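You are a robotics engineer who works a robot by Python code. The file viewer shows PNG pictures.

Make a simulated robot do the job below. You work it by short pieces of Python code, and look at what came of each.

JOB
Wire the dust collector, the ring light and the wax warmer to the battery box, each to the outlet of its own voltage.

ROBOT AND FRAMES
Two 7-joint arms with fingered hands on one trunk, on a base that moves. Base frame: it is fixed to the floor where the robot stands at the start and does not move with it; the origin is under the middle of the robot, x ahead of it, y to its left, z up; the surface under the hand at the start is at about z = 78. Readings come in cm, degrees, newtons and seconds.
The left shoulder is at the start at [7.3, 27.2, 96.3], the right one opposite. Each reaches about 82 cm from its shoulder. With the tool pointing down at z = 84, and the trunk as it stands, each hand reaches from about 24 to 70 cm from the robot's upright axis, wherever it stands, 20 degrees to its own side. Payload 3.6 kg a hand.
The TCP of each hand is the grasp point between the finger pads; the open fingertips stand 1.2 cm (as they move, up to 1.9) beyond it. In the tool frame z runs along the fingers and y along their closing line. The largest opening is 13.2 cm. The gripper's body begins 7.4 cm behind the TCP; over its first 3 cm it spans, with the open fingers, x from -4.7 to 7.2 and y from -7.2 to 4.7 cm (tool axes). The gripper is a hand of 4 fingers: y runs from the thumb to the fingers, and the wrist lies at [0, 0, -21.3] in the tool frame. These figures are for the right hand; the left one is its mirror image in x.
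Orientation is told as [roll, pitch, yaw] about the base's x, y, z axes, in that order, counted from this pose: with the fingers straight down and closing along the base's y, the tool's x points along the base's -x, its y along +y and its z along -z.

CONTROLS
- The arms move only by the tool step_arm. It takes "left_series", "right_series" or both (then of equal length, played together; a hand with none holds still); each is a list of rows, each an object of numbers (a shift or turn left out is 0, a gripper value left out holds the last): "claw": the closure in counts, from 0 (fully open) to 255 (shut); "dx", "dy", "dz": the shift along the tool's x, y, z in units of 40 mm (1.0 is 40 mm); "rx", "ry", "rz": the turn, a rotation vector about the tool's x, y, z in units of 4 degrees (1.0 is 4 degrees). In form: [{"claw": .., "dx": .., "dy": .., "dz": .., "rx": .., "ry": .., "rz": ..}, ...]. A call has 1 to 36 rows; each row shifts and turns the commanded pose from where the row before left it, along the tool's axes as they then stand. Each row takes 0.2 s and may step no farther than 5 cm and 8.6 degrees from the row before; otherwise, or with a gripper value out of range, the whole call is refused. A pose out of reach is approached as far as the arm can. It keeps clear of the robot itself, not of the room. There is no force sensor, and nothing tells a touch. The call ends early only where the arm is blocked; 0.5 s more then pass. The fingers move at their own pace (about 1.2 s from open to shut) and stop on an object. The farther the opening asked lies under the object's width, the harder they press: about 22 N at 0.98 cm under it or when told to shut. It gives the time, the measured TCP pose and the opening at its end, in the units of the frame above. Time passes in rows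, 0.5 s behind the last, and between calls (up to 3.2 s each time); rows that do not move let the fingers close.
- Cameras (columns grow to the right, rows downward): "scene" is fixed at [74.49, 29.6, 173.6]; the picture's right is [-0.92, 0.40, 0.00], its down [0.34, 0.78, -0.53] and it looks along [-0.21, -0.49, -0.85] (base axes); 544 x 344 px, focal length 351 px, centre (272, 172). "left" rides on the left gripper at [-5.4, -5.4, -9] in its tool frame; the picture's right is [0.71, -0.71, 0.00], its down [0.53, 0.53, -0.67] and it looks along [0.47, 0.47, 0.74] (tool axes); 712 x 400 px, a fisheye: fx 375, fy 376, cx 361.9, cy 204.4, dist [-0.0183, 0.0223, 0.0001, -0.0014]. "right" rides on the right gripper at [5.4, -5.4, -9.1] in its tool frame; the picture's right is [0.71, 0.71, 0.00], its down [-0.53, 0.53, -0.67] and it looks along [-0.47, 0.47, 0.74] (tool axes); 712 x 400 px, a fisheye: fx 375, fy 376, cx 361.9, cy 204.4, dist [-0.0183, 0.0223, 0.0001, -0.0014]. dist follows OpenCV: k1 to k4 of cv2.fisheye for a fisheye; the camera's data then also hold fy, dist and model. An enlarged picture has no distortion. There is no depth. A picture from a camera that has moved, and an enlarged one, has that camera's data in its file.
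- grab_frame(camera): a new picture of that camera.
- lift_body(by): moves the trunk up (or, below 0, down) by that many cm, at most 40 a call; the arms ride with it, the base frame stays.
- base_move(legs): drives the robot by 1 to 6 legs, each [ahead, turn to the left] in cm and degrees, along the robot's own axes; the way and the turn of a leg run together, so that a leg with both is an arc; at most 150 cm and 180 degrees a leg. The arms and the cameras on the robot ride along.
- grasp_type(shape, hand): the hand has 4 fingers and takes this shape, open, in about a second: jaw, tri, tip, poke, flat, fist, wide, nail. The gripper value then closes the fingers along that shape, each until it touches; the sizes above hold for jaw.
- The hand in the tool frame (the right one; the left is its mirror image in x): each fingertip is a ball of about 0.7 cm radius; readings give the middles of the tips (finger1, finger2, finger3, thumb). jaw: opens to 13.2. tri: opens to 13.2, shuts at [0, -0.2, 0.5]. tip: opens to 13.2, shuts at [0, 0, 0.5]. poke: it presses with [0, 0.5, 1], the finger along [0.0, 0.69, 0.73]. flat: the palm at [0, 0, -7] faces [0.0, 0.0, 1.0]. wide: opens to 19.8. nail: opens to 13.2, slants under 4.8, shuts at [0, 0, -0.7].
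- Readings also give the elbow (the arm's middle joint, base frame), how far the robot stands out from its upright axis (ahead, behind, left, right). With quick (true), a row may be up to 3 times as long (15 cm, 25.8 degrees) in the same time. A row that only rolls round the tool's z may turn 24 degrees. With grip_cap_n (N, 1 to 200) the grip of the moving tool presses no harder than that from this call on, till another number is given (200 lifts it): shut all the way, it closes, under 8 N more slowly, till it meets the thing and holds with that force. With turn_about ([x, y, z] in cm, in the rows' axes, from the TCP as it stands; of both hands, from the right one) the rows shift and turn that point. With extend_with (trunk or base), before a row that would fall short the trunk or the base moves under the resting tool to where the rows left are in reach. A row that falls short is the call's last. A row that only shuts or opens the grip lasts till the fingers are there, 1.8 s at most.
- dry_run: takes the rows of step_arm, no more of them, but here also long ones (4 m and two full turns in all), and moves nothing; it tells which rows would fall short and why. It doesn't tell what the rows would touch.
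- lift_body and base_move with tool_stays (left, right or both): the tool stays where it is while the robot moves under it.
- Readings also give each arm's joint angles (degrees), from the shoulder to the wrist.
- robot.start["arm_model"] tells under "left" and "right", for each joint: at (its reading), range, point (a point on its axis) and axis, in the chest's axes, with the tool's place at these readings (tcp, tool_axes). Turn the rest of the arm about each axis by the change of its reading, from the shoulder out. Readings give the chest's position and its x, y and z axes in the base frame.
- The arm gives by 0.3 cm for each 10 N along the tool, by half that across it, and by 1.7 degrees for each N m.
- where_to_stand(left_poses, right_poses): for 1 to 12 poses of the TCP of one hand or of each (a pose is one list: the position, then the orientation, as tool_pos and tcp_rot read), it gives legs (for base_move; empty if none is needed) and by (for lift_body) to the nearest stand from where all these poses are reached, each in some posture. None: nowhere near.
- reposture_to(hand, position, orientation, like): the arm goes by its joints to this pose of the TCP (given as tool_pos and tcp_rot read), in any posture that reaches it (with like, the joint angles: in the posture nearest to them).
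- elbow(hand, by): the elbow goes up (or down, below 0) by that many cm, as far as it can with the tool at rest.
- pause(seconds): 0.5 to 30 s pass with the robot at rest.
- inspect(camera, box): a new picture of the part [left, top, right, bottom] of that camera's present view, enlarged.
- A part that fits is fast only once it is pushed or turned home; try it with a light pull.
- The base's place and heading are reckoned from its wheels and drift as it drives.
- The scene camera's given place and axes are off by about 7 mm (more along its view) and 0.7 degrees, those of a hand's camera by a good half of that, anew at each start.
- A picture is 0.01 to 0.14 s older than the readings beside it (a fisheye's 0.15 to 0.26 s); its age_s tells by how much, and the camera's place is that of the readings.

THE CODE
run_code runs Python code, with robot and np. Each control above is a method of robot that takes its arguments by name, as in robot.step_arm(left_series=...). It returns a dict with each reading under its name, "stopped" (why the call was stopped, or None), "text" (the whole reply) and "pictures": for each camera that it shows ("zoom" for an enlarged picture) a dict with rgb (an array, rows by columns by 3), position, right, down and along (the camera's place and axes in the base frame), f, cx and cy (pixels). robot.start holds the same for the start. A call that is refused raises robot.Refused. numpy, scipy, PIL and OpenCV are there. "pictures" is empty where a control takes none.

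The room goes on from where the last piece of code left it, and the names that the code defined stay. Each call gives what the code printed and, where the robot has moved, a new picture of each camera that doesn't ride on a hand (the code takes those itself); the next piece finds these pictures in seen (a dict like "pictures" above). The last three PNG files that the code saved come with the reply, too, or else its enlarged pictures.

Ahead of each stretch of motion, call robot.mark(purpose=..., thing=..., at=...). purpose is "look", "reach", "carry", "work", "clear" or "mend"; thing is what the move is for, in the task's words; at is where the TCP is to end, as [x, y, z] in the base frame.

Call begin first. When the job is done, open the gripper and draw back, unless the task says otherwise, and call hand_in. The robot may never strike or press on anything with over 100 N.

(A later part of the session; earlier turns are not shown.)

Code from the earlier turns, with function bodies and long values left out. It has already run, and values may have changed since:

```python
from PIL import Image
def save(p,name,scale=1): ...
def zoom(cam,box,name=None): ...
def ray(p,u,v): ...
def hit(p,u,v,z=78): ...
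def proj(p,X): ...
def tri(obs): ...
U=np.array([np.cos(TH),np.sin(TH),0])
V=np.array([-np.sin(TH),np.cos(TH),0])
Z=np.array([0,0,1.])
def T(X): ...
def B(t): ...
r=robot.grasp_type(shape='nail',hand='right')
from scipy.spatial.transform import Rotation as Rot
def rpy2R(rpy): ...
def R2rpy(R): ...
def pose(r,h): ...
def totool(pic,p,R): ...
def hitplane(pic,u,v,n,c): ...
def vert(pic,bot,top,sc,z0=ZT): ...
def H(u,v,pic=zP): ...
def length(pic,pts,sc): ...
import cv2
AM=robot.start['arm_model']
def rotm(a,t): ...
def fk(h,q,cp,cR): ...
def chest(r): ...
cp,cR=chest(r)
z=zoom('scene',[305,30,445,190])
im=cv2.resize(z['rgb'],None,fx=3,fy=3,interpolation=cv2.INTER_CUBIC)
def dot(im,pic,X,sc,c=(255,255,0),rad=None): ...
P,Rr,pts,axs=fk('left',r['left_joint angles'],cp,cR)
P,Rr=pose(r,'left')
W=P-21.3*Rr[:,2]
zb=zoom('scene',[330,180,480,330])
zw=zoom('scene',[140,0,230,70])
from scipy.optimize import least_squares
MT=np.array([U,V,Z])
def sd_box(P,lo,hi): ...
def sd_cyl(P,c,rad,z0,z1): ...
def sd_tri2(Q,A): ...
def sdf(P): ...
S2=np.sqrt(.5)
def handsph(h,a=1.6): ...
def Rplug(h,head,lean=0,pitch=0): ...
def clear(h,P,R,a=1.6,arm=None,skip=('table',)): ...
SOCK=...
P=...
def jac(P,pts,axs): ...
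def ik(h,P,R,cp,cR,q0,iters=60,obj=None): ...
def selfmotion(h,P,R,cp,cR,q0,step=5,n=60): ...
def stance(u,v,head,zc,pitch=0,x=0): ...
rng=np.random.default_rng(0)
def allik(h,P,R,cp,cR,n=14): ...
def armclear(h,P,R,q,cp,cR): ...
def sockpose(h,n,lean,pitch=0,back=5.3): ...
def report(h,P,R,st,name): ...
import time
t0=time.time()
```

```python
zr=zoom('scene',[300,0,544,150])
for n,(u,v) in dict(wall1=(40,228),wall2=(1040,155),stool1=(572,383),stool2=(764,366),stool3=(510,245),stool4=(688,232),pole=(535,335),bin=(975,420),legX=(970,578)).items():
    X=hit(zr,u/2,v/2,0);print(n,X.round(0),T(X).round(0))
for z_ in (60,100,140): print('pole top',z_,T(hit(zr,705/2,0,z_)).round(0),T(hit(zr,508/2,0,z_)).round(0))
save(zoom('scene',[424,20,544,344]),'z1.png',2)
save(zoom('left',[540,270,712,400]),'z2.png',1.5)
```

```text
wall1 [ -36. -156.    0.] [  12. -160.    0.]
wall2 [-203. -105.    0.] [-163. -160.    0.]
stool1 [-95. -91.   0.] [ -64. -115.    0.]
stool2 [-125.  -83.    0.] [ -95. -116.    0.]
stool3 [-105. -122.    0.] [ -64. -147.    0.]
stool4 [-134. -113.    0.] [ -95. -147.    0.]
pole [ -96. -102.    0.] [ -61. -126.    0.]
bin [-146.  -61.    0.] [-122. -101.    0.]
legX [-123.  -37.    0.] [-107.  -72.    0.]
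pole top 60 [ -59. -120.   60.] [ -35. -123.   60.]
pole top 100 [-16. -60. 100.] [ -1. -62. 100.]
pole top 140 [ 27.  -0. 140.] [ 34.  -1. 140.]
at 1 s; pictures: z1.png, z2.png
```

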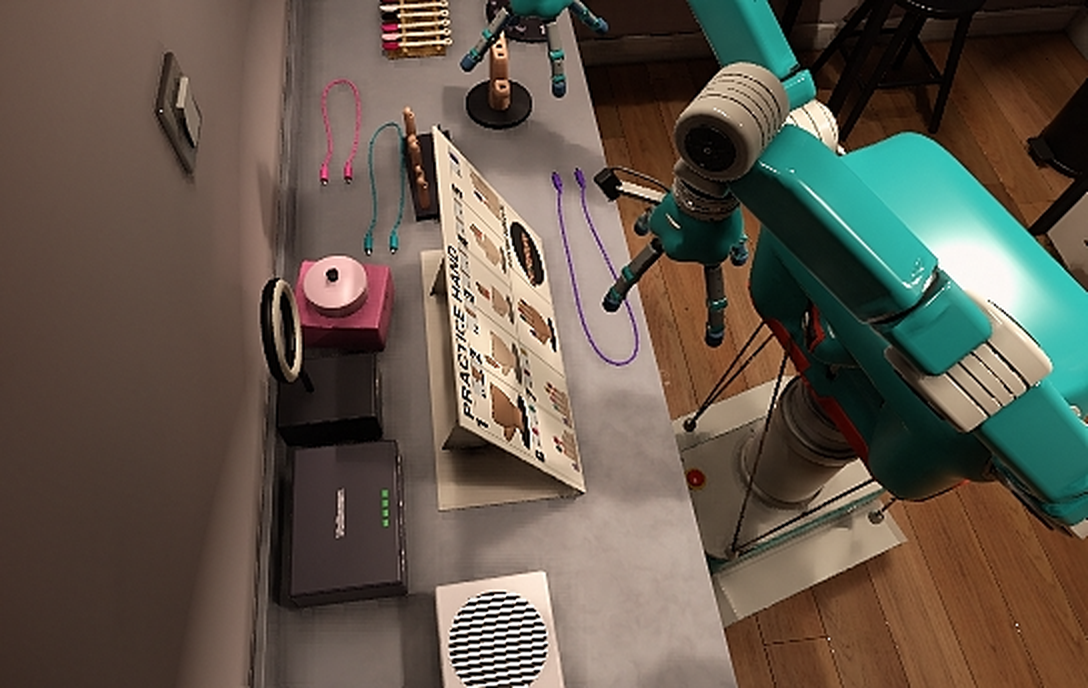

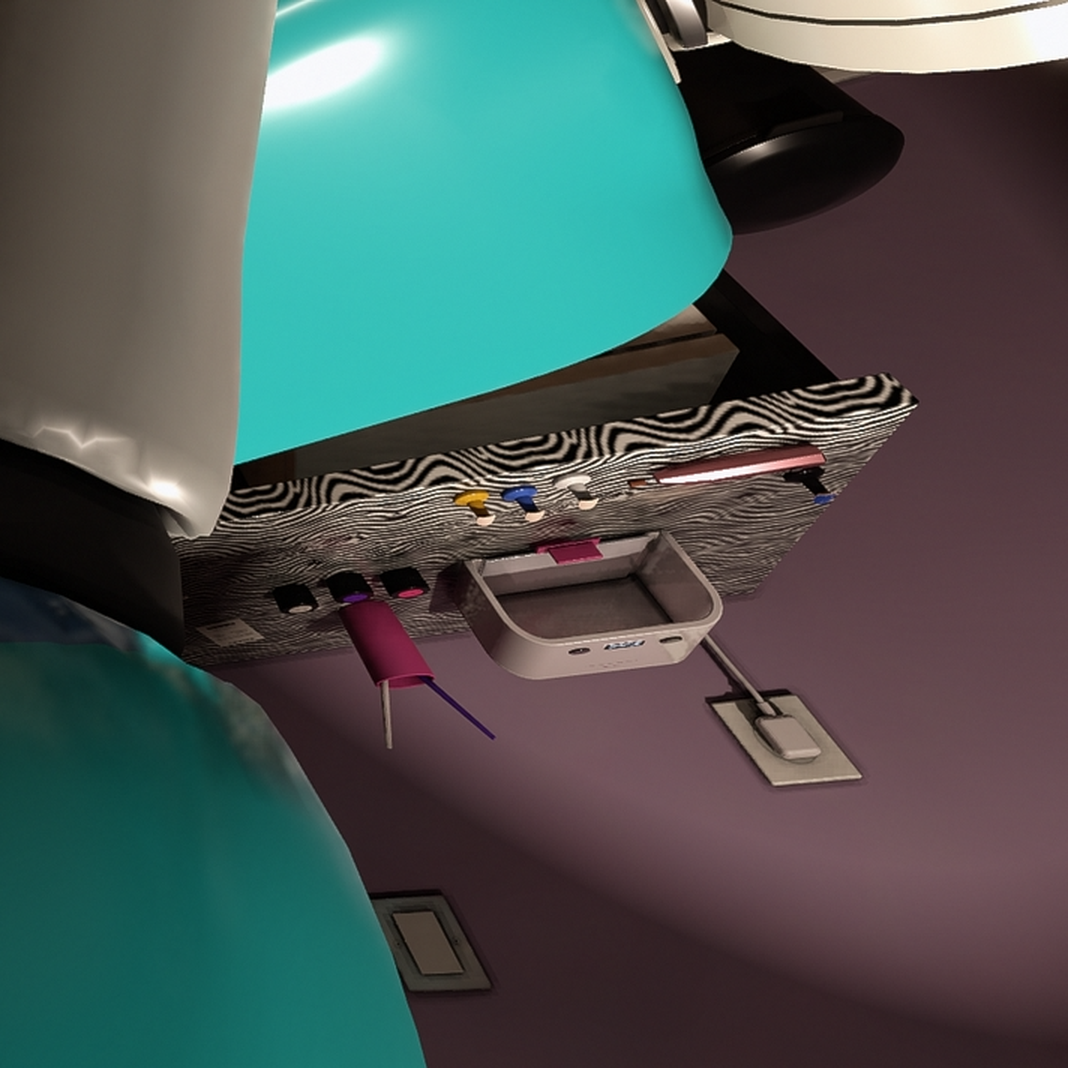

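```python
robot.mark(purpose="reach",thing="plug of the purple cable",at=[33.4,-44.5,80])
r=robot.lift_body(by=22,tool_stays='left');print(r['text'])
if not r['stopped']:
    r=robot.base_move(legs=[[0,-75]],tool_stays='left');print(r['text'])
save(robot.grab_frame(camera='right')['pictures']['right'],'r.png',2)
```

```text
clock: 4.8
left_tool_pos: [41.56, -4.74, 110.62]
left_tcp_rot: [0.0, 0.1, 0.1]
left_grip_width: 13.19
left_shape: jaw
left_fingertips: [[-7.28, -0.03, 0.45], [-0.06, 7.28, 0.51], [7.3, 0.04, 0.49], [0.01, -7.3, 0.54]]
left_joint angles: [126.6, 22.3, -95.7, 75.4, -49.9, 80.3, -19.1]
left_elbow: [29.93, 22.03, 135.05]
right_tool_pos: [40.04, -44.41, 130.81]
right_tcp_rot: [0.1, 0.3, 0.1]
right_grip_width: 13.17
right_shape: nail
right_fingertips: [[9.63, 0.02, -0.89], [0.01, 7.24, 0.43], [-9.64, -0.03, -0.93], [-0.02, -7.23, 0.47]]
right_joint angles: [145.6, 80.0, -117.0, 71.3, -55.9, 115.2, 105.5]
right_elbow: [14.79, -48.75, 138.61]
trunk travel left (down, up): [-42.8, 24.7]
robot x, y, heading: [-0.04, 0.34, 0.1]
stands out: [50.5, 25.0, 34.2, 56.2]
chest position: [0.72, -0.17, 115.02]
chest axes: [[0.9996, 0.0001, -0.0283], [-0.0001, 1.0, 0.0001], [0.0283, -0.0001, 0.9996]]
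clock: 13.5
left_tool_pos: [41.52, -4.04, 110.7]
left_tcp_rot: [-0.2, 0.0, 0.6]
left_grip_width: 13.19
left_shape: jaw
left_fingertips: [[-7.28, -0.03, 0.45], [-0.06, 7.28, 0.51], [7.3, 0.04, 0.49], [0.01, -7.3, 0.54]]
left_joint angles: [140.8, 89.7, -111.7, 138.9, -54.5, 80.6, 31.5]
left_elbow: [54.35, 21.93, 135.16]
right_tool_pos: [-14.05, -57.95, 130.9]
right_tcp_rot: [0.1, 0.2, -55.4]
right_grip_width: 13.17
right_shape: nail
right_fingertips: [[9.63, 0.02, -0.89], [0.01, 7.24, 0.43], [-9.64, -0.03, -0.93], [-0.02, -7.23, 0.47]]
right_joint angles: [149.0, 80.0, -127.0, 64.1, -56.5, 114.5, 94.7]
right_elbow: [-28.25, -36.65, 138.84]
trunk travel left (down, up): [-42.9, 24.7]
robot x, y, heading: [4.02, 2.33, -55.4]
stands out: [50.4, 26.0, 59.5, 57.2]
chest position: [4.22, 2.17, 115.15]
chest axes: [[0.5667, -0.8235, -0.0275], [0.8238, 0.5669, 0.0001], [0.0156, -0.0227, 0.9996]]
cut short: leg 1
at 14 s; pictures: scene, r.png
```

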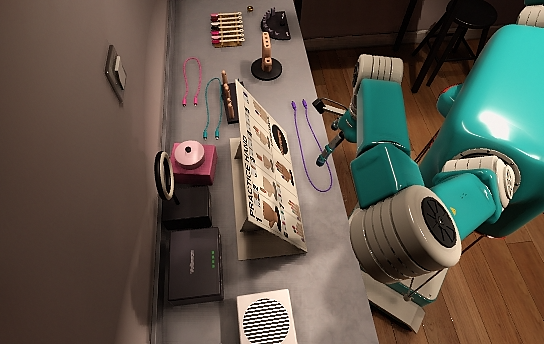

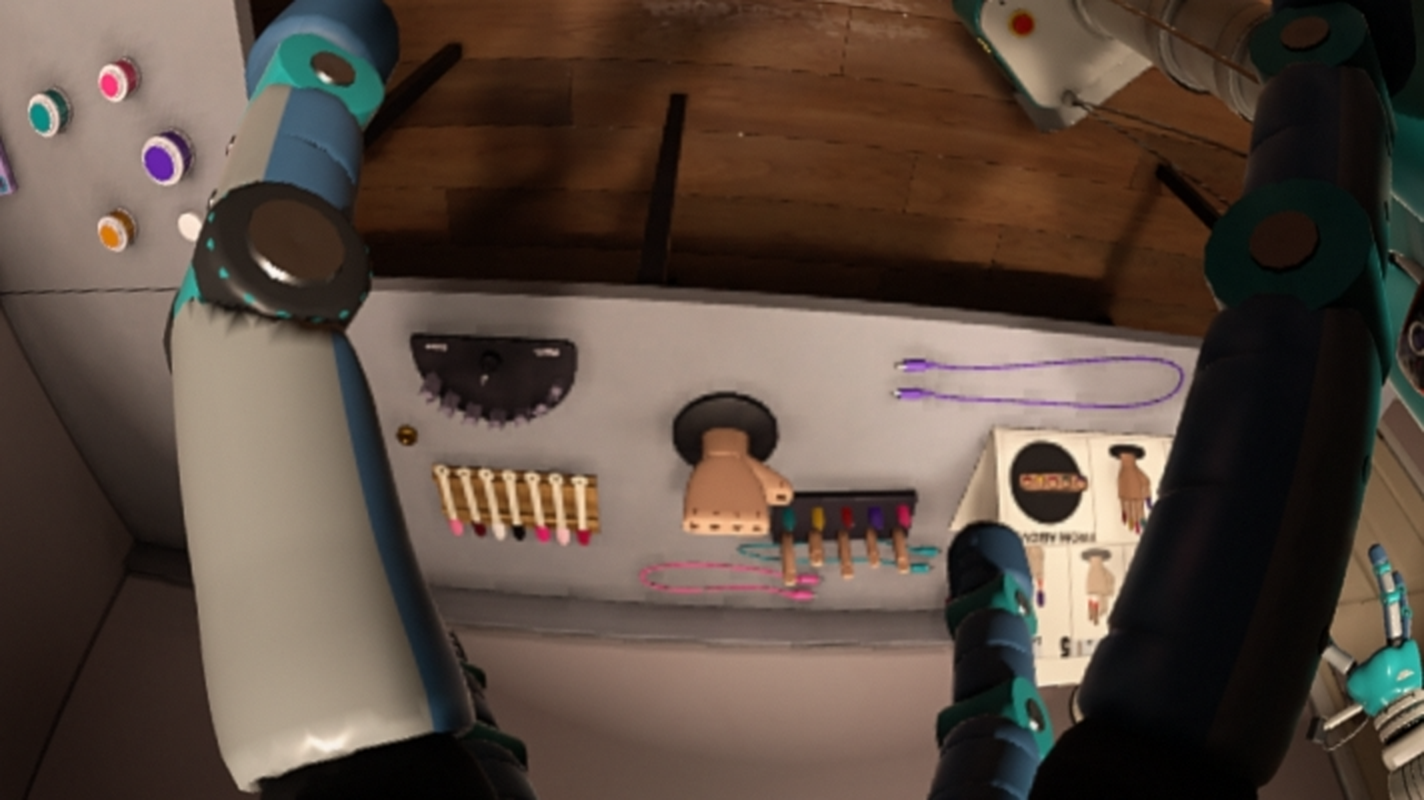

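```python
pr=robot.grab_frame(camera='right')['pictures']['right']
for n,(u,v) in dict(leg1=(678,97),leg2=(1160,170),leg0=(455,45),basecorner=(1045,132)).items(): print(n,T(hit(pr,u/2,v/2,0 if n!='basecorner' else 20)).round(1))
for n,(u,v) in dict(p1=(910,393),p2=(912,365),poster=(992,429),edge=(700,297),edge2=(1150,343),ret=(243,100)).items(): print(n,T(hit(pr,u/2,v/2,79.3)).round(1))
def chestT(r):
    cp,cR=chest(r);return MT@cp,MT@cR
def poseT(r,h='left'):
    P,R=pose(r,h);return MT@P,MT@R
st=chestT(r);print(st[0],poseT(r)[0])
q=np.array(r['left_joint angles'])
R=Rplug('left',-84);P=np.array([45.0,-32.5,80.1])
report('left',P,R,st,'pick')
report('left',*sockpose('left','dust',0),st,'dust')
for n,lean in(('b1',42),('b2',28),('b3',10),('b4',-15)): report('left',*sockpose('left',n,lean),st,n)
save(zoom('right',[500,0,712,200]),'z1.png',1.5)
```

```text
leg1 [ 42.6 -63.4   0. ]
leg2 [39.3 42.9  0. ]
leg0 [  34.  -107.5    0. ]
basecorner [31.6  1.3 20. ]
p1 [ 45.7 -34.   79.3]
p2 [ 41.9 -34.8  79.3]
poster [ 49.9 -22.3  79.3]
edge [ 36.2 -57.9  79.3]
edge2 [34.9 -7.  79.3]
ret [  17.1 -103.    79.3]
[  3.38958822   3.32084202 115.15      ] [ 40.85781812   8.41847365 110.7       ]
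  dust 1 14.3 [-47. 141. -22. 124. -50.   4. 170.] [ 46.  34. 132.] j7 rng 34 170
  dust -1 14.8 [-54.  86.  23. 124.  77. -63.  14.] [ 35.  53. 117.] j7 rng -42 20
  b1 1 6.8 [  76.   87. -124.   86.    9.   33.  108.] [ 51.  37. 120.] j7 rng 95 163
  b1 -1 6.5 [ 51.  90. -89.  87. 163. -34. -52.] [ 49.  41. 117.] j7 rng -52 -17
  b2 1 5.7 [  95.   85. -147.   89.   -3.   29.  121.] [ 51.  36. 124.] j7 rng 71 170
  b2 -1 5.6 [  87.   89. -134.   89.  163.  -30.  -48.] [ 51.  38. 123.] j7 rng -48 -10
  b3 -1 3.3 [ 13.  82. -25.  91.  89. -70.  -1.] [ 46.  44. 110.] j7 rng -103 -1
  b4 1 -0.5 [  23.   78.  -32.   91. -110.   91. -172.] [ 48.  42. 109.] j7 rng -172 114
  b4 -1 -0.4 [  14.   54.    1.   90.   42. -113.   -6.] [45. 38. 98.] j7 rng -89 13
at 14 s; pictures: z1.png
```

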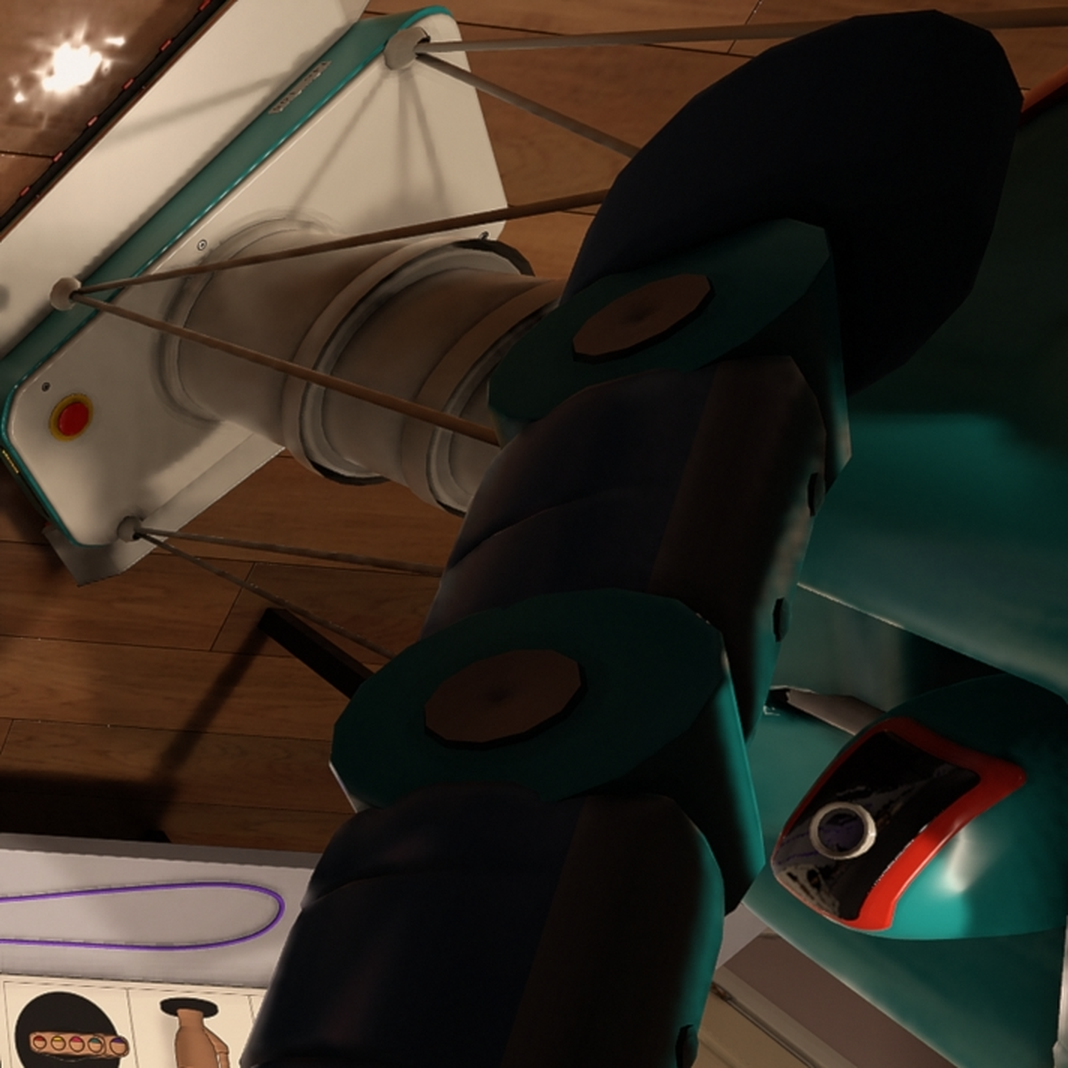

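```python
from scipy.spatial.transform import Slerp
def track(h,q,poses,chests):
    out=[]
    for (P,R),(cp,cR) in zip(poses,chests):
        q,e=ik(h,P,R,cp,cR,q,10);out.append((q,e))
    return out
def interp(P0,R0_,P1,R1,n):
    rv=Rot.from_matrix(R1@R0_.T).as_rotvec()
    return [(P0+(P1-P0)*t,Rot.from_rotvec(rv*t).as_matrix()@R0_) for t in np.linspace(0,1,n+1)[1:]]
P,R=pose(robot.start,'left');c0=chest(robot.start);c1=(np.array([.72,-.17,115.02]),rotm([0,1,0],.0283));c2=chest(r)
o=track('left',robot.start['left_joint angles'],[(P,R)]*30,interp(*c0,*c1,30));print(o[-1][0].round(1))
o=track('left',[126.6,22.3,-95.7,75.4,-49.9,80.3,-19.1],[(P,R)]*30,interp(*c1,*c2,30));print(o[-1][0].round(1))
def sim(h,q,way,st,n=14,verbose=True):
    P,R,_,_=fk(h,q,*st)
    for nm,P1,R1 in way:
        o=track(h,q,interp(P,R,P1,R1,n),[st]*n);q=o[-1][0];P,R=P1,R1
        c,E=armclear(h,P,R,q,*st)
        if verbose: print('  ',nm,q.round(0),'err',round(max(x[1] for x in o),1),'clr',round(c,1),E.round(0))
    return q
Rp=Rplug('left',-84);Pp=np.array([45.0,-32.5,80.1])
for s_ in((3.4,3.3,-60,115),(10,-4,-50,115),(12,-7,-63,115),(8,-3,-70,115)):
    st2=stance(*s_,pitch=1.6);print(s_)
    # hand rides with the base
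    q=np.array(r['left_joint angles'])
    Pd,Rd=sockpose('left','dust',0)
    P,R,_,_=fk('left',q,*st2)
    sim('left',q,[('mid',(P+Pp)/2+Z*5,Rplug('left',-140)),('over',Pp+Z*10,Rp),('pick',Pp,Rp),('up',Pp+Z*10,Rp),('half',np.array([46,0,92]),Rplug('left',-50)),('dust',Pd,Rd)],st2)
```

```text
[126.6  22.5 -95.6  75.7 -50.   80.3 -18.9]
[ 143.2   87.7 -115.5  137.7  -54.3   78.9   30. ]
(3.4, 3.3, -60, 115)
   mid [ 129.   61. -127.  118.  -61.   56.  113.] err 0.0 clr 23.1 [ 52.   4. 137.]
   over [ 112.   36. -130.   81.  -48.   50.  152.] err 0.0 clr 17.6 [ 48.  -9. 128.]
   pick [ 101.   29. -132.   74.  -51.   42.  153.] err 0.0 clr 13.2 [ 47. -12. 121.]
   up [ 112.   36. -130.   81.  -48.   50.  152.] err 0.0 clr 17.6 [ 48.  -9. 128.]
   half [ 170.   47. -147.  144.  -38.    4.  172.] err 35.4 clr 15.7 [ 37.  10. 149.]
   dust [  72.  147. -141.  128.  -99.   34.  172.] err 72.2 clr 14.6 [ 40.  41. 128.]
(10, -4, -50, 115)
   mid [ 132.   55. -124.  124.  -60.   52.  114.] err 0.0 clr 20.3 [ 56.   2. 138.]
   over [ 120.   26. -129.   94.  -49.   43.  161.] err 0.0 clr 17.7 [ 50. -12. 131.]
   pick [ 109.   17. -134.   87.  -53.   34.  164.] err 0.0 clr 13.4 [ 50. -15. 124.]
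   up [ 120.   26. -129.   94.  -49.   43.  161.] err 0.0 clr 17.7 [ 50. -12. 131.]
   half [ 166.   37. -147.  144.  -16.   -3.  155.] err 29.7 clr 15.4 [ 39.   4. 148.]
   dust [  66.  147. -141.  130. -101.   28.  172.] err 63.2 clr 14.4 [ 40.  39. 129.]
(12, -7, -63, 115)
   mid [ 134.   66. -128.  133.  -66.   54.  128.] err 0.0 clr 20.4 [ 61.  -6. 138.]
   over [ 131.   32. -146.  118.  -49.   24.  172.] err 0.4 clr 17.9 [ 50. -20. 137.]
   pick [ 120.   18. -147.  111.  -47.    9.  172.] err 5.9 clr 13.6 [ 46. -26. 130.]
   up [ 131.   32. -146.  118.  -48.   24.  171.] err 5.4 clr 17.9 [ 50. -20. 137.]
   half [ 170.   51. -147.  144.    4.    3.  150.] err 40.6 clr 15.3 [ 48.  -0. 148.]
   dust [  19.  116. -147.  122.  -90.  -38.  172.] err 73.6 clr 10.7 [ 63.  19. 126.]
(8, -3, -70, 115)
   mid [ 133.   72. -129.  131.  -67.   57.  128.] err 0.0 clr 22.5 [ 59.  -6. 136.]
   over [ 126.   46. -146.  114.  -57.   31.  172.] err 0.6 clr 17.9 [ 52. -17. 135.]
   pick [ 115.   32. -147.  108.  -56.   15.  172.] err 6.7 clr 13.7 [ 48. -24. 129.]
   up [ 126.   45. -147.  114.  -56.   31.  172.] err 6.3 clr 17.9 [ 51. -17. 135.]
   half [ 170.   58. -147.  144.  -26.    6.  172.] err 43.0 clr 15.5 [ 47.   1. 147.]
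   dust [138. 147. -70. 144. -65. 115. 172.] err 83.1 clr 8.3 [ 57.  25. 114.]
at 14 s; pictures: none, as the robot has not moved
```

```python
lo,hi=np.array(AM['left']['range']).T
def sim2(h,q,way,st,n=8):
    P,R,_,_=fk(h,q,*st);res=[]
    for nm,P1,R1 in way:
        o=track(h,q,interp(P,R,P1,R1,n),[st]*n);q=o[-1][0];P,R=P1,R1
        mg=min(min((x[0]-lo).min(),(hi-x[0]).min()) for x in o)
        res.append((nm,q,max(x[1] for x in o),mg))
    return res
q0=np.array(r['left_joint angles']);res=[]
t0=time.time()
for zc in(122,130,137):
  for (d,turn) in((0,-20),(0,-35),(0,-50),(8,-10),(8,-25),(8,-40),(15,-15),(15,-30),(15,-50)):
    hm=np.radians(-38.2+turn/2);s_=(3.4+d*np.cos(hm),3.3+d*np.sin(hm),-38.2+turn,zc)
    st2=stance(*s_,pitch=0)
    P,R,_,_=fk('left',q0,*st2)
    Pd,Rd=sockpose('left','dust',15)
    o=sim2('left',q0,[('mid',(P+Pp)/2+Z*3,Rplug('left',-145)),('over',Pp+Z*10,Rp),('pick',Pp,Rp),('up',Pp+Z*8,Rp),('half',np.array([44,0,88]),Rplug('left',-55)),('dust',Pd,Rd)],st2)
    print(np.round(s_),'err',round(max(x[2] for x in o),1),'mg',[round(x[3]) for x in o],o[2][1].round(),o[5][1].round())
print(time.time()-t0)
```

```text
[  3.   3. -58. 122.] err 23.1 mg [6, 18, 17, 17, 0, 0] [  89.   21. -130.   61.  -53.   42.  150.] [  66.  126. -147.  115.   40.   13.   47.]
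[  3.   3. -73. 122.] err 27.5 mg [5, 3, 2, 2, 0, 0] [  90.   42. -135.   85.  -69.   32.  170.] [  76.  147. -147.  115.  -32.   16.  101.]
[  3.   3. -88. 122.] err 49.6 mg [4, 0, 0, 0, 0, 0] [  94.   56. -147.  103.  -87.   18.  172.] [  41.  127. -147.  125. -108.  -74.  172.]
[  9.  -2. -48. 122.] err 13.9 mg [5, 13, 13, 13, 0, 0] [  95.   10. -132.   69.  -56.   38.  158.] [  67.  125. -147.  117.   25.    9.   55.]
[  8.  -3. -63. 122.] err 17.0 mg [5, 0, 0, 0, 0, 0] [ 101.   22. -147.   91.  -57.   19.  172.] [  13.   96. -147.  108.  -93.  -57.  172.]
[  8.  -3. -78. 122.] err 12.1 mg [3, 0, 0, 0, 0, 0] [  18.   46.  -35.  109. -132.   94.  172.] [ -65.   -5.   72.   94. -106.   88.  117.]
[ 14.  -7. -53. 122.] err 19.0 mg [4, 0, 0, 0, 0, 0] [ 108.    5. -147.   93.  -49.   15.  172.] [  21.  101. -147.  110.  -98.  -48.  172.]
[ 12.  -9. -68. 122.] err 16.1 mg [3, 0, 0, 0, 0, 0] [  19.   32.  -38.  112. -142.  103.  170.] [ -64.   -2.   70.   96. -107.   90.  113.]
[ 10. -10. -88. 122.] err 16.6 mg [0, 0, 0, 0, 0, 0] [ -12.   38.  -14.  130. -146.  103.  169.] [ -66.   -5.   86.   64. -106.   91.   93.]
[  3.   3. -58. 130.] err 19.6 mg [6, 18, 20, 20, 0, 0] [  74.   13. -125.   41.  -57.   45.  143.] [   4.   97. -108.  103.  -94.  -27.  172.]
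[  3.   3. -73. 130.] err 23.3 mg [5, 1, 1, 1, 0, 0] [  76.   36. -129.   71.  -72.   31.  167.] [ -12.   85. -117.   96.  -86.  -53.  172.]
[  3.   3. -88. 130.] err 6.1 mg [3, 0, 0, 0, 0, 0] [  23.   58.  -52.   90. -121.   66.  172.] [ -64.   -4.   61.   82. -103.   72.  118.]
[  9.  -2. -48. 130.] err 14.2 mg [5, 11, 11, 11, 0, 0] [  80.    5. -129.   52.  -62.   41.  154.] [  11.   97. -112.  105.  -95.  -23.  172.]
[  8.  -3. -63. 130.] err 17.1 mg [4, 0, 0, 0, 0, 0] [  88.   17. -147.   78.  -59.   19.  171.] [  -2.   86. -126.   97.  -88.  -52.  172.]
[  8.  -3. -78. 130.] err 13.7 mg [2, 0, 0, 0, 0, 0] [  17.   42.  -41.   97. -137.   82.  169.] [ -64.   -1.   60.   82. -104.   74.  112.]
[ 14.  -7. -53. 130.] err 11.7 mg [4, 0, 0, 0, 0, 0] [  95.   -0. -147.   80.  -53.   15.  172.] [   7.   87. -132.   99.  -89.  -48.  172.]
[ 12.  -9. -68. 130.] err 38.8 mg [2, 0, 0, 0, 0, 0] [  18.   31.  -45.   99. -146.   89.  167.] [-66.   6.  49.  83. -99.  69. 110.]
[ 10. -10. -88. 130.] err 63.5 mg [0, 0, 0, 0, 0, 0] [ -13.   37.  -21.  116. -151.   88.  167.] [-56.  45. -93.  47. -99. -70. 172.]
[  3.   3. -58. 137.] err 19.2 mg [5, 18, 4, 4, 0, 0] [  57.   -0. -113.    6.  -61.   52.  126.] [ -5.  85. -97.  90. -96. -24. 172.]
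[  3.   3. -73. 137.] err 21.0 mg [4, 2, 3, 3, 0, 0] [  63.   29. -122.   53.  -71.   34.  157.] [ -19.   75. -103.   82.  -88.  -45.  172.]
[  3.   3. -88. 137.] err 10.9 mg [2, 0, 0, 0, 0, 0] [  25.   50.  -60.   75. -121.   56.  169.] [-65.   6.  40.  66. -87.  53. 111.]
[  9.  -2. -48. 137.] err 16.4 mg [5, 13, 9, 15, 0, 0] [  59.  -10. -120.   11.  -64.   50.  132.] [   6.   84. -107.   92.  -95.  -23.  172.]
[  8.  -3. -63. 137.] err 18.1 mg [4, 0, 0, 0, 0, 0] [  74.   14. -142.   61.  -61.   23.  165.] [  -9.   75. -116.   83.  -87.  -47.  172.]
[  8.  -3. -78. 137.] err 13.0 mg [2, 0, 0, 0, 0, 0] [  19.   38.  -50.   82. -138.   69.  167.] [ -42.   62.  -85.   67. -100.  -50.  172.]
[ 14.  -7. -53. 137.] err 4.0 mg [3, 0, 0, 0, 0, 0] [  43.   16.  -78.   64. -130.   65.  166.] [-63.  51.  -6.  84. -67.  24. 117.]
[ 12.  -9. -68. 137.] err 10.3 mg [1, 0, 0, 0, 0, 0] [  20.   29.  -53.   85. -146.   75.  167.] [ -38.   66.  -88.   69. -102.  -48.  172.]
[ 10. -10. -88. 137.] err 31.8 mg [0, 0, 0, 1, 0, 0] [ -10.   36.  -28.  102. -153.   75.  167.] [ -52.   27.  -93.   15. -103.  -67.  172.]
8.784029722213745
at 14 s; pictures: none, as the robot has not moved
```

```python
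from scipy.interpolate import CubicSpline
from scipy.spatial.transform import RotationSpline
OFF=dict(M=MT.copy(),t=np.zeros(3))   # table = M@base + t  (re-fitted after the base drives)
def b2t(P): return OFF['M']@np.asarray(P,float)+OFF['t']
def t2b(P): return OFF['M'].T@(np.asarray(P,float)-OFF['t'])
def poseT(r,h='left'):
    P,R=pose(r,h);return b2t(P),OFF['M']@R
def chestT(r):
    cp,cR=chest(r);return b2t(cp),OFF['M']@cR
def picT(p):
    q=dict(p);q['position']=b2t(p['position'])
    for k in('right','down','along'): q[k]=OFF['M']@p[k]
    return q
def path(P0,R0_,way,v=3.2,w=7.5,nmin=3):
    Ps=[P0]+[np.array(x[0],float) for x in way];Rs=[R0_]+[x[1] for x in way]
    s=[0]
    for i in range(1,len(Ps)):
        s.append(s[-1]+max(np.linalg.norm(Ps[i]-Ps[i-1])/v,np.degrees(Rot.from_matrix(Rs[i]@Rs[i-1].T).magnitude())/w,1e-3))
    s=np.array(s)
    if len(Ps)>2:
        from scipy.interpolate import PchipInterpolator
        fp=PchipInterpolator(s,np.array(Ps))
    else: fp=lambda t:Ps[0]+(Ps[1]-Ps[0])*t/s[1]
    fr=Slerp(s,Rot.from_matrix(np.array(Rs)))
    n=max(nmin,int(np.ceil(s[-1]))+2)
    while True:
        wts=np.minimum(1,np.minimum(np.arange(n)+.7,n-np.arange(n)-.5)/2.0);ts=np.minimum(np.cumsum(wts)/wts.sum()*s[-1],s[-1])
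        out=[(np.array(fp(t)),fr(t).as_matrix()) for t in ts]
        pr_=[(P0,R0_)]+out
        if all(np.linalg.norm(b[0]-a[0])<4.8 and np.degrees(Rot.from_matrix(b[1]@a[1].T).magnitude())<8.4 for a,b in zip(pr_,pr_[1:])): return out
        n+=1
def rows_of(P,R,poses,claw=None,c0=None):
    rows=[]
    for i,(P1,R1) in enumerate(poses):
        d=R.T@(P1-P)/4;rv=np.degrees(Rot.from_matrix(R.T@R1).as_rotvec())/4
        row=dict(dx=d[0],dy=d[1],dz=d[2],rx=rv[0],ry=rv[1],rz=rv[2])
        if claw is not None: row['claw']=claw if c0 is None else c0+(claw-c0)*min(1,(i+1)/max(1,.7*len(poses)))
        rows.append({k:float(x) for k,x in row.items()});P,R=P1,R1
    return rows
def check(poses,a=1.6,h='left',rr=None,skip=('table',),every=1,show=True):
    rr=rr or r;st=chestT(rr);q=np.array(rr[h+'_joint angles']);worst={};emax=0;mg=999
    lo,hi=np.array(AM[h]['range']).T
    for i,(P,R) in enumerate(poses):
        q,e=ik(h,P,R,*st,q,10);emax=max(emax,e);mg=min(mg,(q-lo).min(),(hi-q).min())
        _,_,pts,axs=fk(h,q,*st)
        if i%every==0 or i==len(poses)-1:
          for d,k,L in clear(h,P,R,a,(pts,axs),skip):
            if d<worst.get((k,L),(99,))[0]: worst[(k,L)]=(d,i)
    w=sorted((v_[0],k,v_[1]) for k,v_ in worst.items())[:5]
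    if show: print('rows',len(poses),'ikerr',round(emax,2),'limit margin',round(mg),'q',q.round(0),'elbow',pts[3].round(0),w)
    return q,w,emax,mg
def state(h='left'):
    P,R=poseT(r,h);f=R@(np.array([S2,S2,0]) if h=='left' else np.array([-S2,S2,0]))
    print('t',r['clock'],'stopped',r['stopped'],'P',P.round(2),'head',round(np.degrees(np.arctan2(f[1],f[0])),1),'nose-up',round(np.degrees(np.arcsin(f[2])),1),'up',(-R[:,2]).round(3),'w',r[h+'_grip_width'],'q',r[h+'_joint angles'],'elbow',b2t(r[h+'_elbow']).round(1))
def go(way,claw=None,c0=None,h='left',v=3.2,w=7.5,nmin=3,**kw):
    global r
    P,R=poseT(r,h);ps=path(P,R,way,v,w,nmin);rows=rows_of(P,R,ps,claw,c0)
    for i in range(0,len(rows),36):
        r=robot.step_arm(**{h+'_series':rows[i:i+36]},**kw)
        if r['stopped']: print(r['text']);break
    state(h)
def plan(way,a=1.6,h='left',v=3.2,w=7.5,**kw):
    P,R=poseT(r,h);return check(path(P,R,way,v,w),a,h,**kw)
def mark(purpose,thing,Pt): robot.mark(purpose=purpose,thing=thing,at=[float(x) for x in t2b(Pt).round(1)])
mark('reach','plug of the purple cable',Pp)
r=robot.base_move(legs=[[11,0]]);state();print(r['robot x, y, heading'],chestT(r)[0])
P,R=poseT(r)
way=[(np.array([44.5,-18,104]),Rplug('left',-140)),(Pp+[0,0,12],Rp)]
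plan(way,a=5)
```

```text
t 15.3 stopped None P [ 49.26   1.21 110.74] head 152.9 nose-up -0.1 up [-0.001  0.003  1.   ] w 13.19 q [140.8, 89.7, -111.7, 138.9, -54.5, 80.6, 31.4] elbow [ 53.7  30.  135. ]
[10.0, -6.56, -55.4] [ 11.80015361  -3.86337609 115.2       ]
rows 19 ikerr 0.0 limit margin 5 q [ 124.   10. -127.   79.  -34.   48.  147.] elbow [ 46.  -9. 131.] [(8.0, ('poster', 'fing'), 16), (12.1, ('strutR', 'fing'), 10), (12.4, ('phand', 'fing'), 18), (12.8, ('plate', 'fing'), 18), (13.0, ('poster', 'palm'), 18)]
at 15 s; pictures: scene
```

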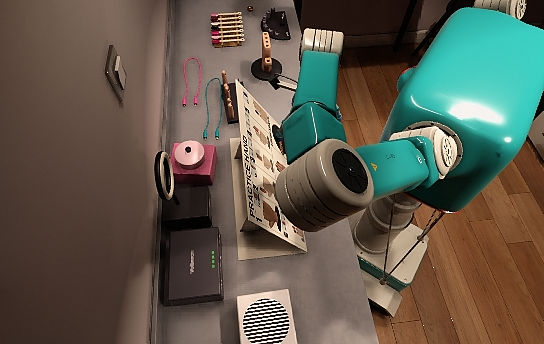

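```python
SHOTS=[]
def shot(name,h='left',show=True):
    p=robot.grab_frame(camera=h)['pictures'][h]
    d=dict(name=name,h=h,pic=p,P=pose(r,h)[0],R=pose(r,h)[1],base=list(r['robot x, y, heading']),tips=r[h+'_fingertips'],zooms=[])
    SHOTS.append(d)
    if show: save(p,'l.png',2)
    return d
def hz(box,name='z1.png',sc=2,h='left'):
    z=zoom(h,[int(round(x)) for x in box]);SHOTS[-1]['zooms'].append(z)
    if name: save(z,name,sc)
    return z
shot('start',show=False)
go(way,claw=176,c0=0)
print(r['left_fingertips'])
d=shot('over1')
c=proj(picT(d['pic']),np.array([43.3,-35,79.6]));print(c)
z=hz([c[0]-70,c[1]-70,c[0]+70,c[1]+70])
```

```text
t 20.6 stopped None P [ 44.81 -32.49  92.23] head -84.4 nose-up -0.1 up [ 0.001 -0.001  1.   ] w 4.02 q [122.4, 12.1, -123.3, 79.8, -40.6, 50.3, 151.0] elbow [ 47.1  -9.  130.6]
[[-2.73, -0.09, 0.5], [0.03, 2.66, 0.56], [2.74, 0.02, 0.49], [-0.04, -2.8, 0.54]]
[331.60394832  91.1941673 ]
at 21 s; pictures: scene, l.png, z1.png
```

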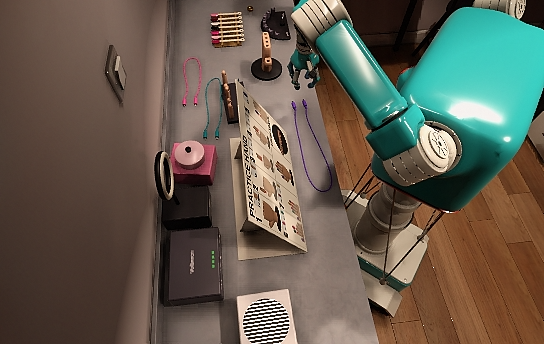

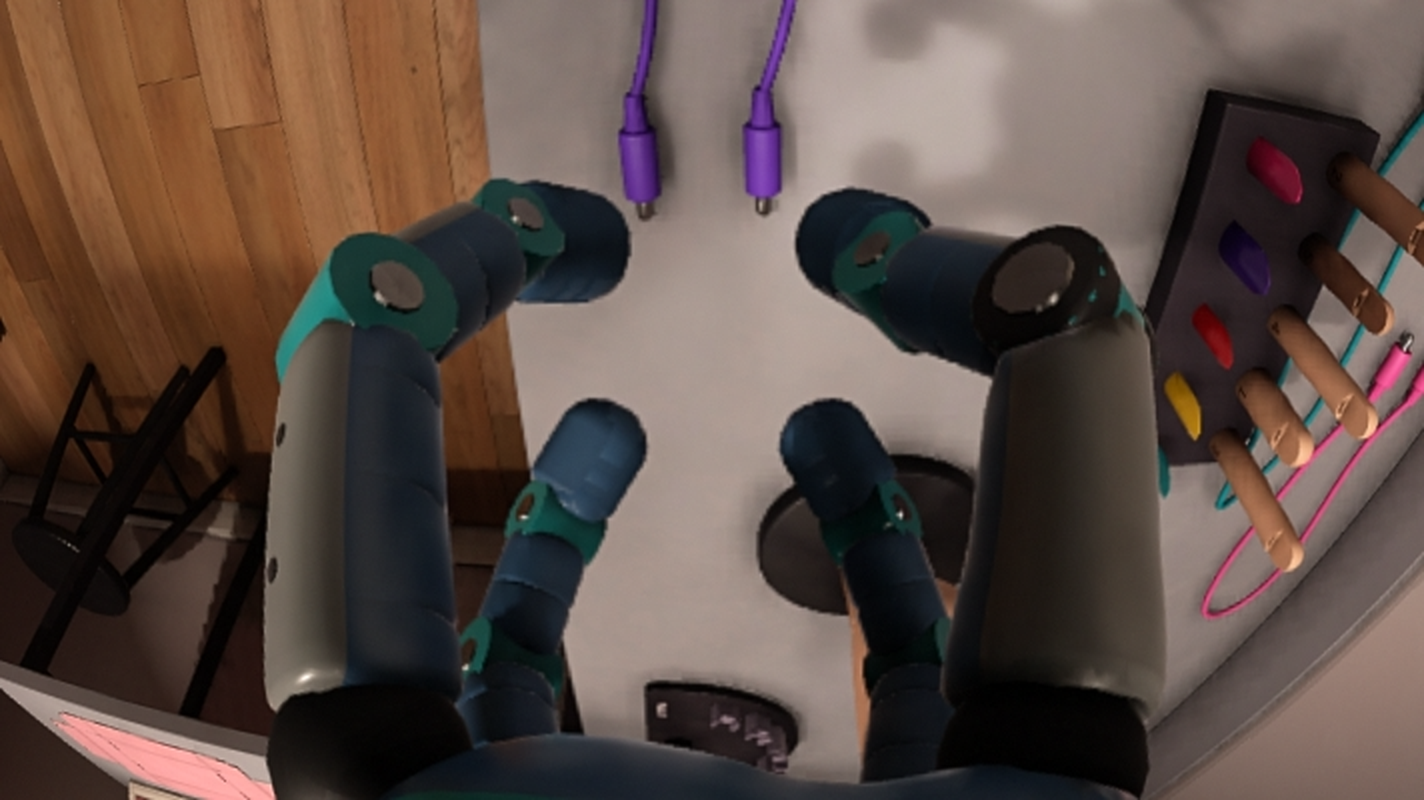

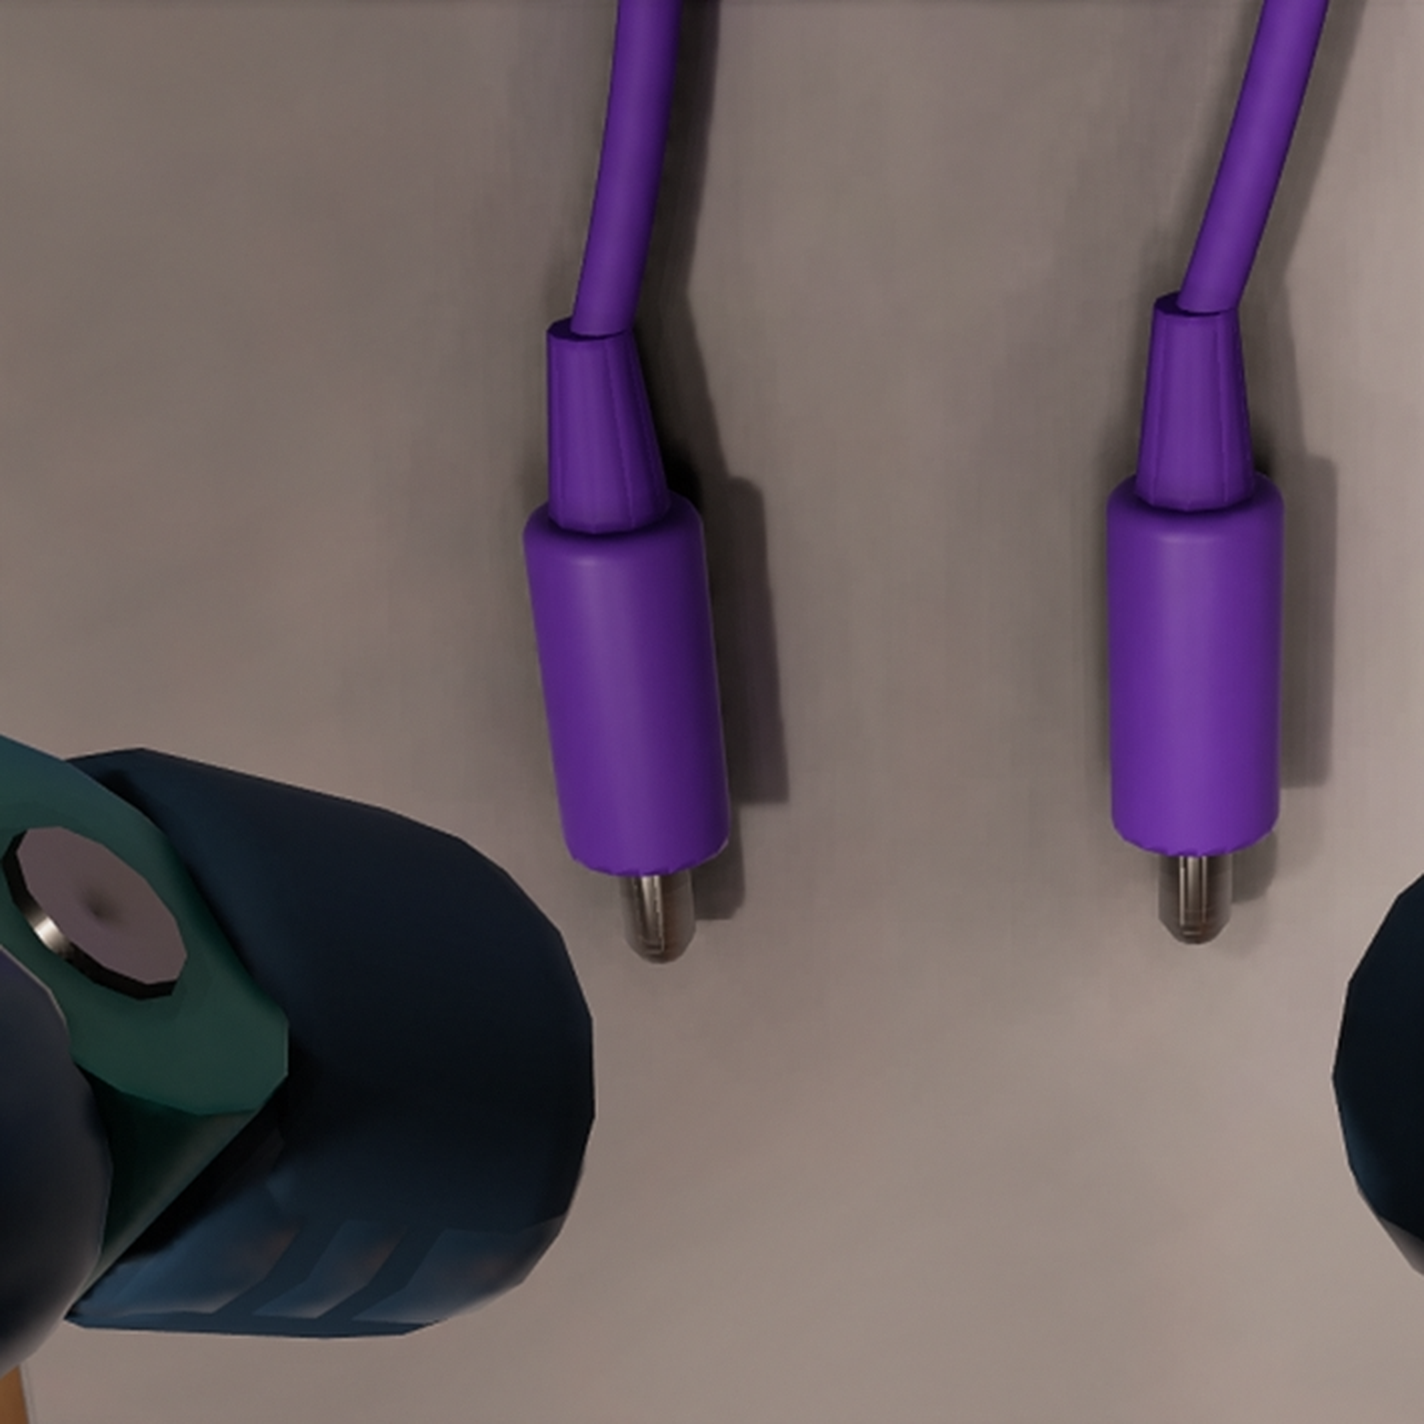

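```python
from scipy import ndimage as ndi
PL=dict(rb=.70,Lb=2.4,Lt=1.2,rt0=.46,rt1=.30,rp=.275,Lp=.95)
def projN(p,X):
    d=np.atleast_2d(X)-p['position'];x,y,z=d@p['right'],d@p['down'],d@p['along']
    if p.get('model')=='fisheye':
        rr=np.hypot(x,y);th=np.arctan2(rr,z);k=p['dist'];td=th*(1+k[0]*th**2+k[1]*th**4+k[2]*th**6+k[3]*th**8)
        return np.c_[p['cx']+p['f']*td*x/rr,p['cy']+p['fy']*td*y/rr]
    return np.c_[p['cx']+p['f']*x/z,p['cy']+p.get('fy',p['f'])*y/z]
HUE=dict(purple=(272,25),teal=(177,22),pink=(338,16))
def cmask(rgb,col,smin=.5,vmin=.10):
    hsv=cv2.cvtColor(rgb.astype(np.float32)/255,cv2.COLOR_RGB2HSV);dh=np.abs((hsv[...,0]-HUE[col][0]+180)%360-180)
    m=(dh<HUE[col][1])&(hsv[...,1]>smin)&(hsv[...,2]>vmin)
    return ndi.binary_fill_holes(ndi.binary_opening(m,iterations=1))
def sdmap(m): return ndi.gaussian_filter(np.where(m,-ndi.distance_transform_edt(m)+.5,ndi.distance_transform_edt(~m)-.5),1)
def dirv(hd,pt): return np.array([np.cos(np.radians(pt))*np.cos(np.radians(hd)),np.cos(np.radians(pt))*np.sin(np.radians(hd)),np.sin(np.radians(pt))])
def contour(p,Fp,f,D,parts=('side','front','tail','sh')):
    """Fp: centre of the body's front face; f: axis"""
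    o=p['position']-Fp;op=o-f*(o@f);dist=np.linalg.norm(op);e1=op/dist;e2=np.cross(f,e1);X=[]
    def sil(s,rad):
        c=rad/dist;sn=np.sqrt(1-c*c);return [Fp+f*s+rad*(c*e1+sg*sn*e2) for sg in(1,-1)]
    if 'side' in parts:
        for s in np.linspace(-.15,-D['Lb']+.3,12): X+=sil(s,D['rb'])
    if 'tail' in parts:
        for t in np.linspace(.55,.92,4): X+=sil(-D['Lb']-t*D['Lt'],D['rt0']+(D['rt1']-D['rt0'])*t)
    if 'front' in parts:
        sg=1 if o@f<0 else -1
        for a in np.radians(np.linspace(-60,60,13)): X.append(Fp+D['rb']*(sg*np.cos(a)*e1+np.sin(a)*e2))
    if 'sh' in parts:
        sg=-1 if (o+f*D['Lb'])@f<0 else 1
        for a in np.radians([-62,-56,-50,50,56,62]): X.append(Fp-f*(D['Lb']-.03)+(D['rb']-.04)*(sg*np.cos(a)*e1+np.sin(a)*e2))
    return np.array(X)
def wire(im,p,Fp,f,D,sc):
    e1=np.cross(f,[0.01,0.02,1.]);e1/=np.linalg.norm(e1);e2=np.cross(f,e1);a=np.linspace(0,2*np.pi,48)
    for s,rad in((0,D['rb']),(-D['Lb'],D['rb']),(-D['Lb']-D['Lt'],D['rt1']),(D['Lp']-.2,D['rp']),(D['Lp'],.12)):
        q=projN(p,Fp+f*s+rad*(np.outer(np.cos(a),e1)+np.outer(np.sin(a),e2)))*sc
        cv2.polylines(im,[q.round().astype(np.int32)],True,(255,255,0),1,cv2.LINE_AA)
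def fitplug(views,x0,col,free=(0,1,3),D=None,dims=(),parts=('side','front','tail','sh'),out='z1.png',prior=None,**mk):
    D=dict(D or PL);maps=[sdmap(cmask(p['rgb'],col,**mk)) for p in views];x0=np.array(x0,float);free=list(free)
    def un(y):
        x=x0.copy();x[free]=y[:len(free)];d=dict(D);d.update(zip(dims,y[len(free):]));return x,d
    def res(y):
        x,d=un(y);f=dirv(x[3],x[4]);o=[]
        for p,m in zip(views,maps):
            q=projN(p,contour(p,x[:3],f,d,parts))-.5;o.append(ndi.map_coordinates(m,q[:,::-1].T,order=1,mode='nearest'))
        if prior: o.append(np.array(prior(x)))
        return np.concatenate(o)
    y=np.r_[x0[free],[D[k] for k in dims]];sc_=np.r_[np.array([.1,.1,.1,2,2])[free],[.05]*len(dims)]
    for fs in(20,5,1.2): y=least_squares(res,y,loss='cauchy',f_scale=fs,x_scale=sc_,diff_step=None).x
    x,d=un(y);e=res(y);print('fit',x.round(2),{k:round(d[k],3) for k in dims},'med res',np.median(np.abs(e)).round(2),'inl',(np.abs(e)<2).mean().round(2))
    ims=[]
    for p in views:
        sc=2 if len(views)==1 else 1.2
        im=cv2.resize(p['rgb'],None,fx=sc,fy=sc,interpolation=cv2.INTER_CUBIC);wire(im,p,x[:3],dirv(x[3],x[4]),d,sc)
        for q in projN(p,contour(p,x[:3],dirv(x[3],x[4]),d,parts))*sc: cv2.circle(im,(int(q[0]),int(q[1])),2,(0,255,0),-1)
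        ims.append(im)
    if out: Image.fromarray(np.hstack(ims)).save(out)
    return x,d
v1=picT(z)
F=hit(v1,1196/2,822/2,79.6);Bk=hit(v1,1196/2,505/2,79.6);print(F,Bk)
x1,d1=fitplug([v1],[*F,np.degrees(np.arctan2(*(F-Bk)[1::-1])),0],'purple',dims=('rb','Lb'))
P,R=poseT(r);pt=totool(picT(d['pic']),P,R);print(pt['position'])
for nm,pp,n,c in(('fA hub2',(396,287),[0,1,0],-.8),('fA hub3',(525,213),[0,1,0],-.8),('th hub2',(1031,277),[1,0,0],-.8),('th hub3',(873,249),[1,0,0],-.8),('fL hub3',(524,509),[0,1,0],-.7),('fR hub3',(901,511),[1,0,0],-.7),('fL hub2',(466,652),[0,1,0],-.8)):
    print(nm,hitplane(pt,pp[0]/2,pp[1]/2,n,c).round(2),hitplane(pt,pp[0]/2,pp[1]/2,[n[1],n[0],0],c).round(2))
```

```text
[ 46.52710919 -35.01142408  79.6       ] [ 46.22881286 -32.82353161  79.6       ]
fit [ 46.51 -34.99  79.6  -82.49   0.  ] {'rb': np.float64(0.571), 'Lb': np.float64(2.281)} med res 0.33 inl 0.84
[-5.2915871  -5.51481807 -9.24077852]
fA hub2 [-4.99 -0.8  -3.55] [-0.8  63.81 74.44]
fA hub3 [-4.1  -0.8  -0.91] [-0.8  12.31 22.28]
th hub2 [-0.8  -5.12 -3.54] [47.99 -0.8  58.39]
th hub3 [-0.8  -3.63 -1.29] [ 5.94 -0.8  10.65]
fL hub3 [-3.   -0.7  -4.99] [-0.7   4.14 -0.71]
fR hub3 [-0.7  -3.13 -5.08] [ 3.97 -0.7  -0.85]
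fL hub2 [-3.27 -0.8  -6.63] [-0.8   4.97 -3.43]
at 21 s; pictures: z1.png
```

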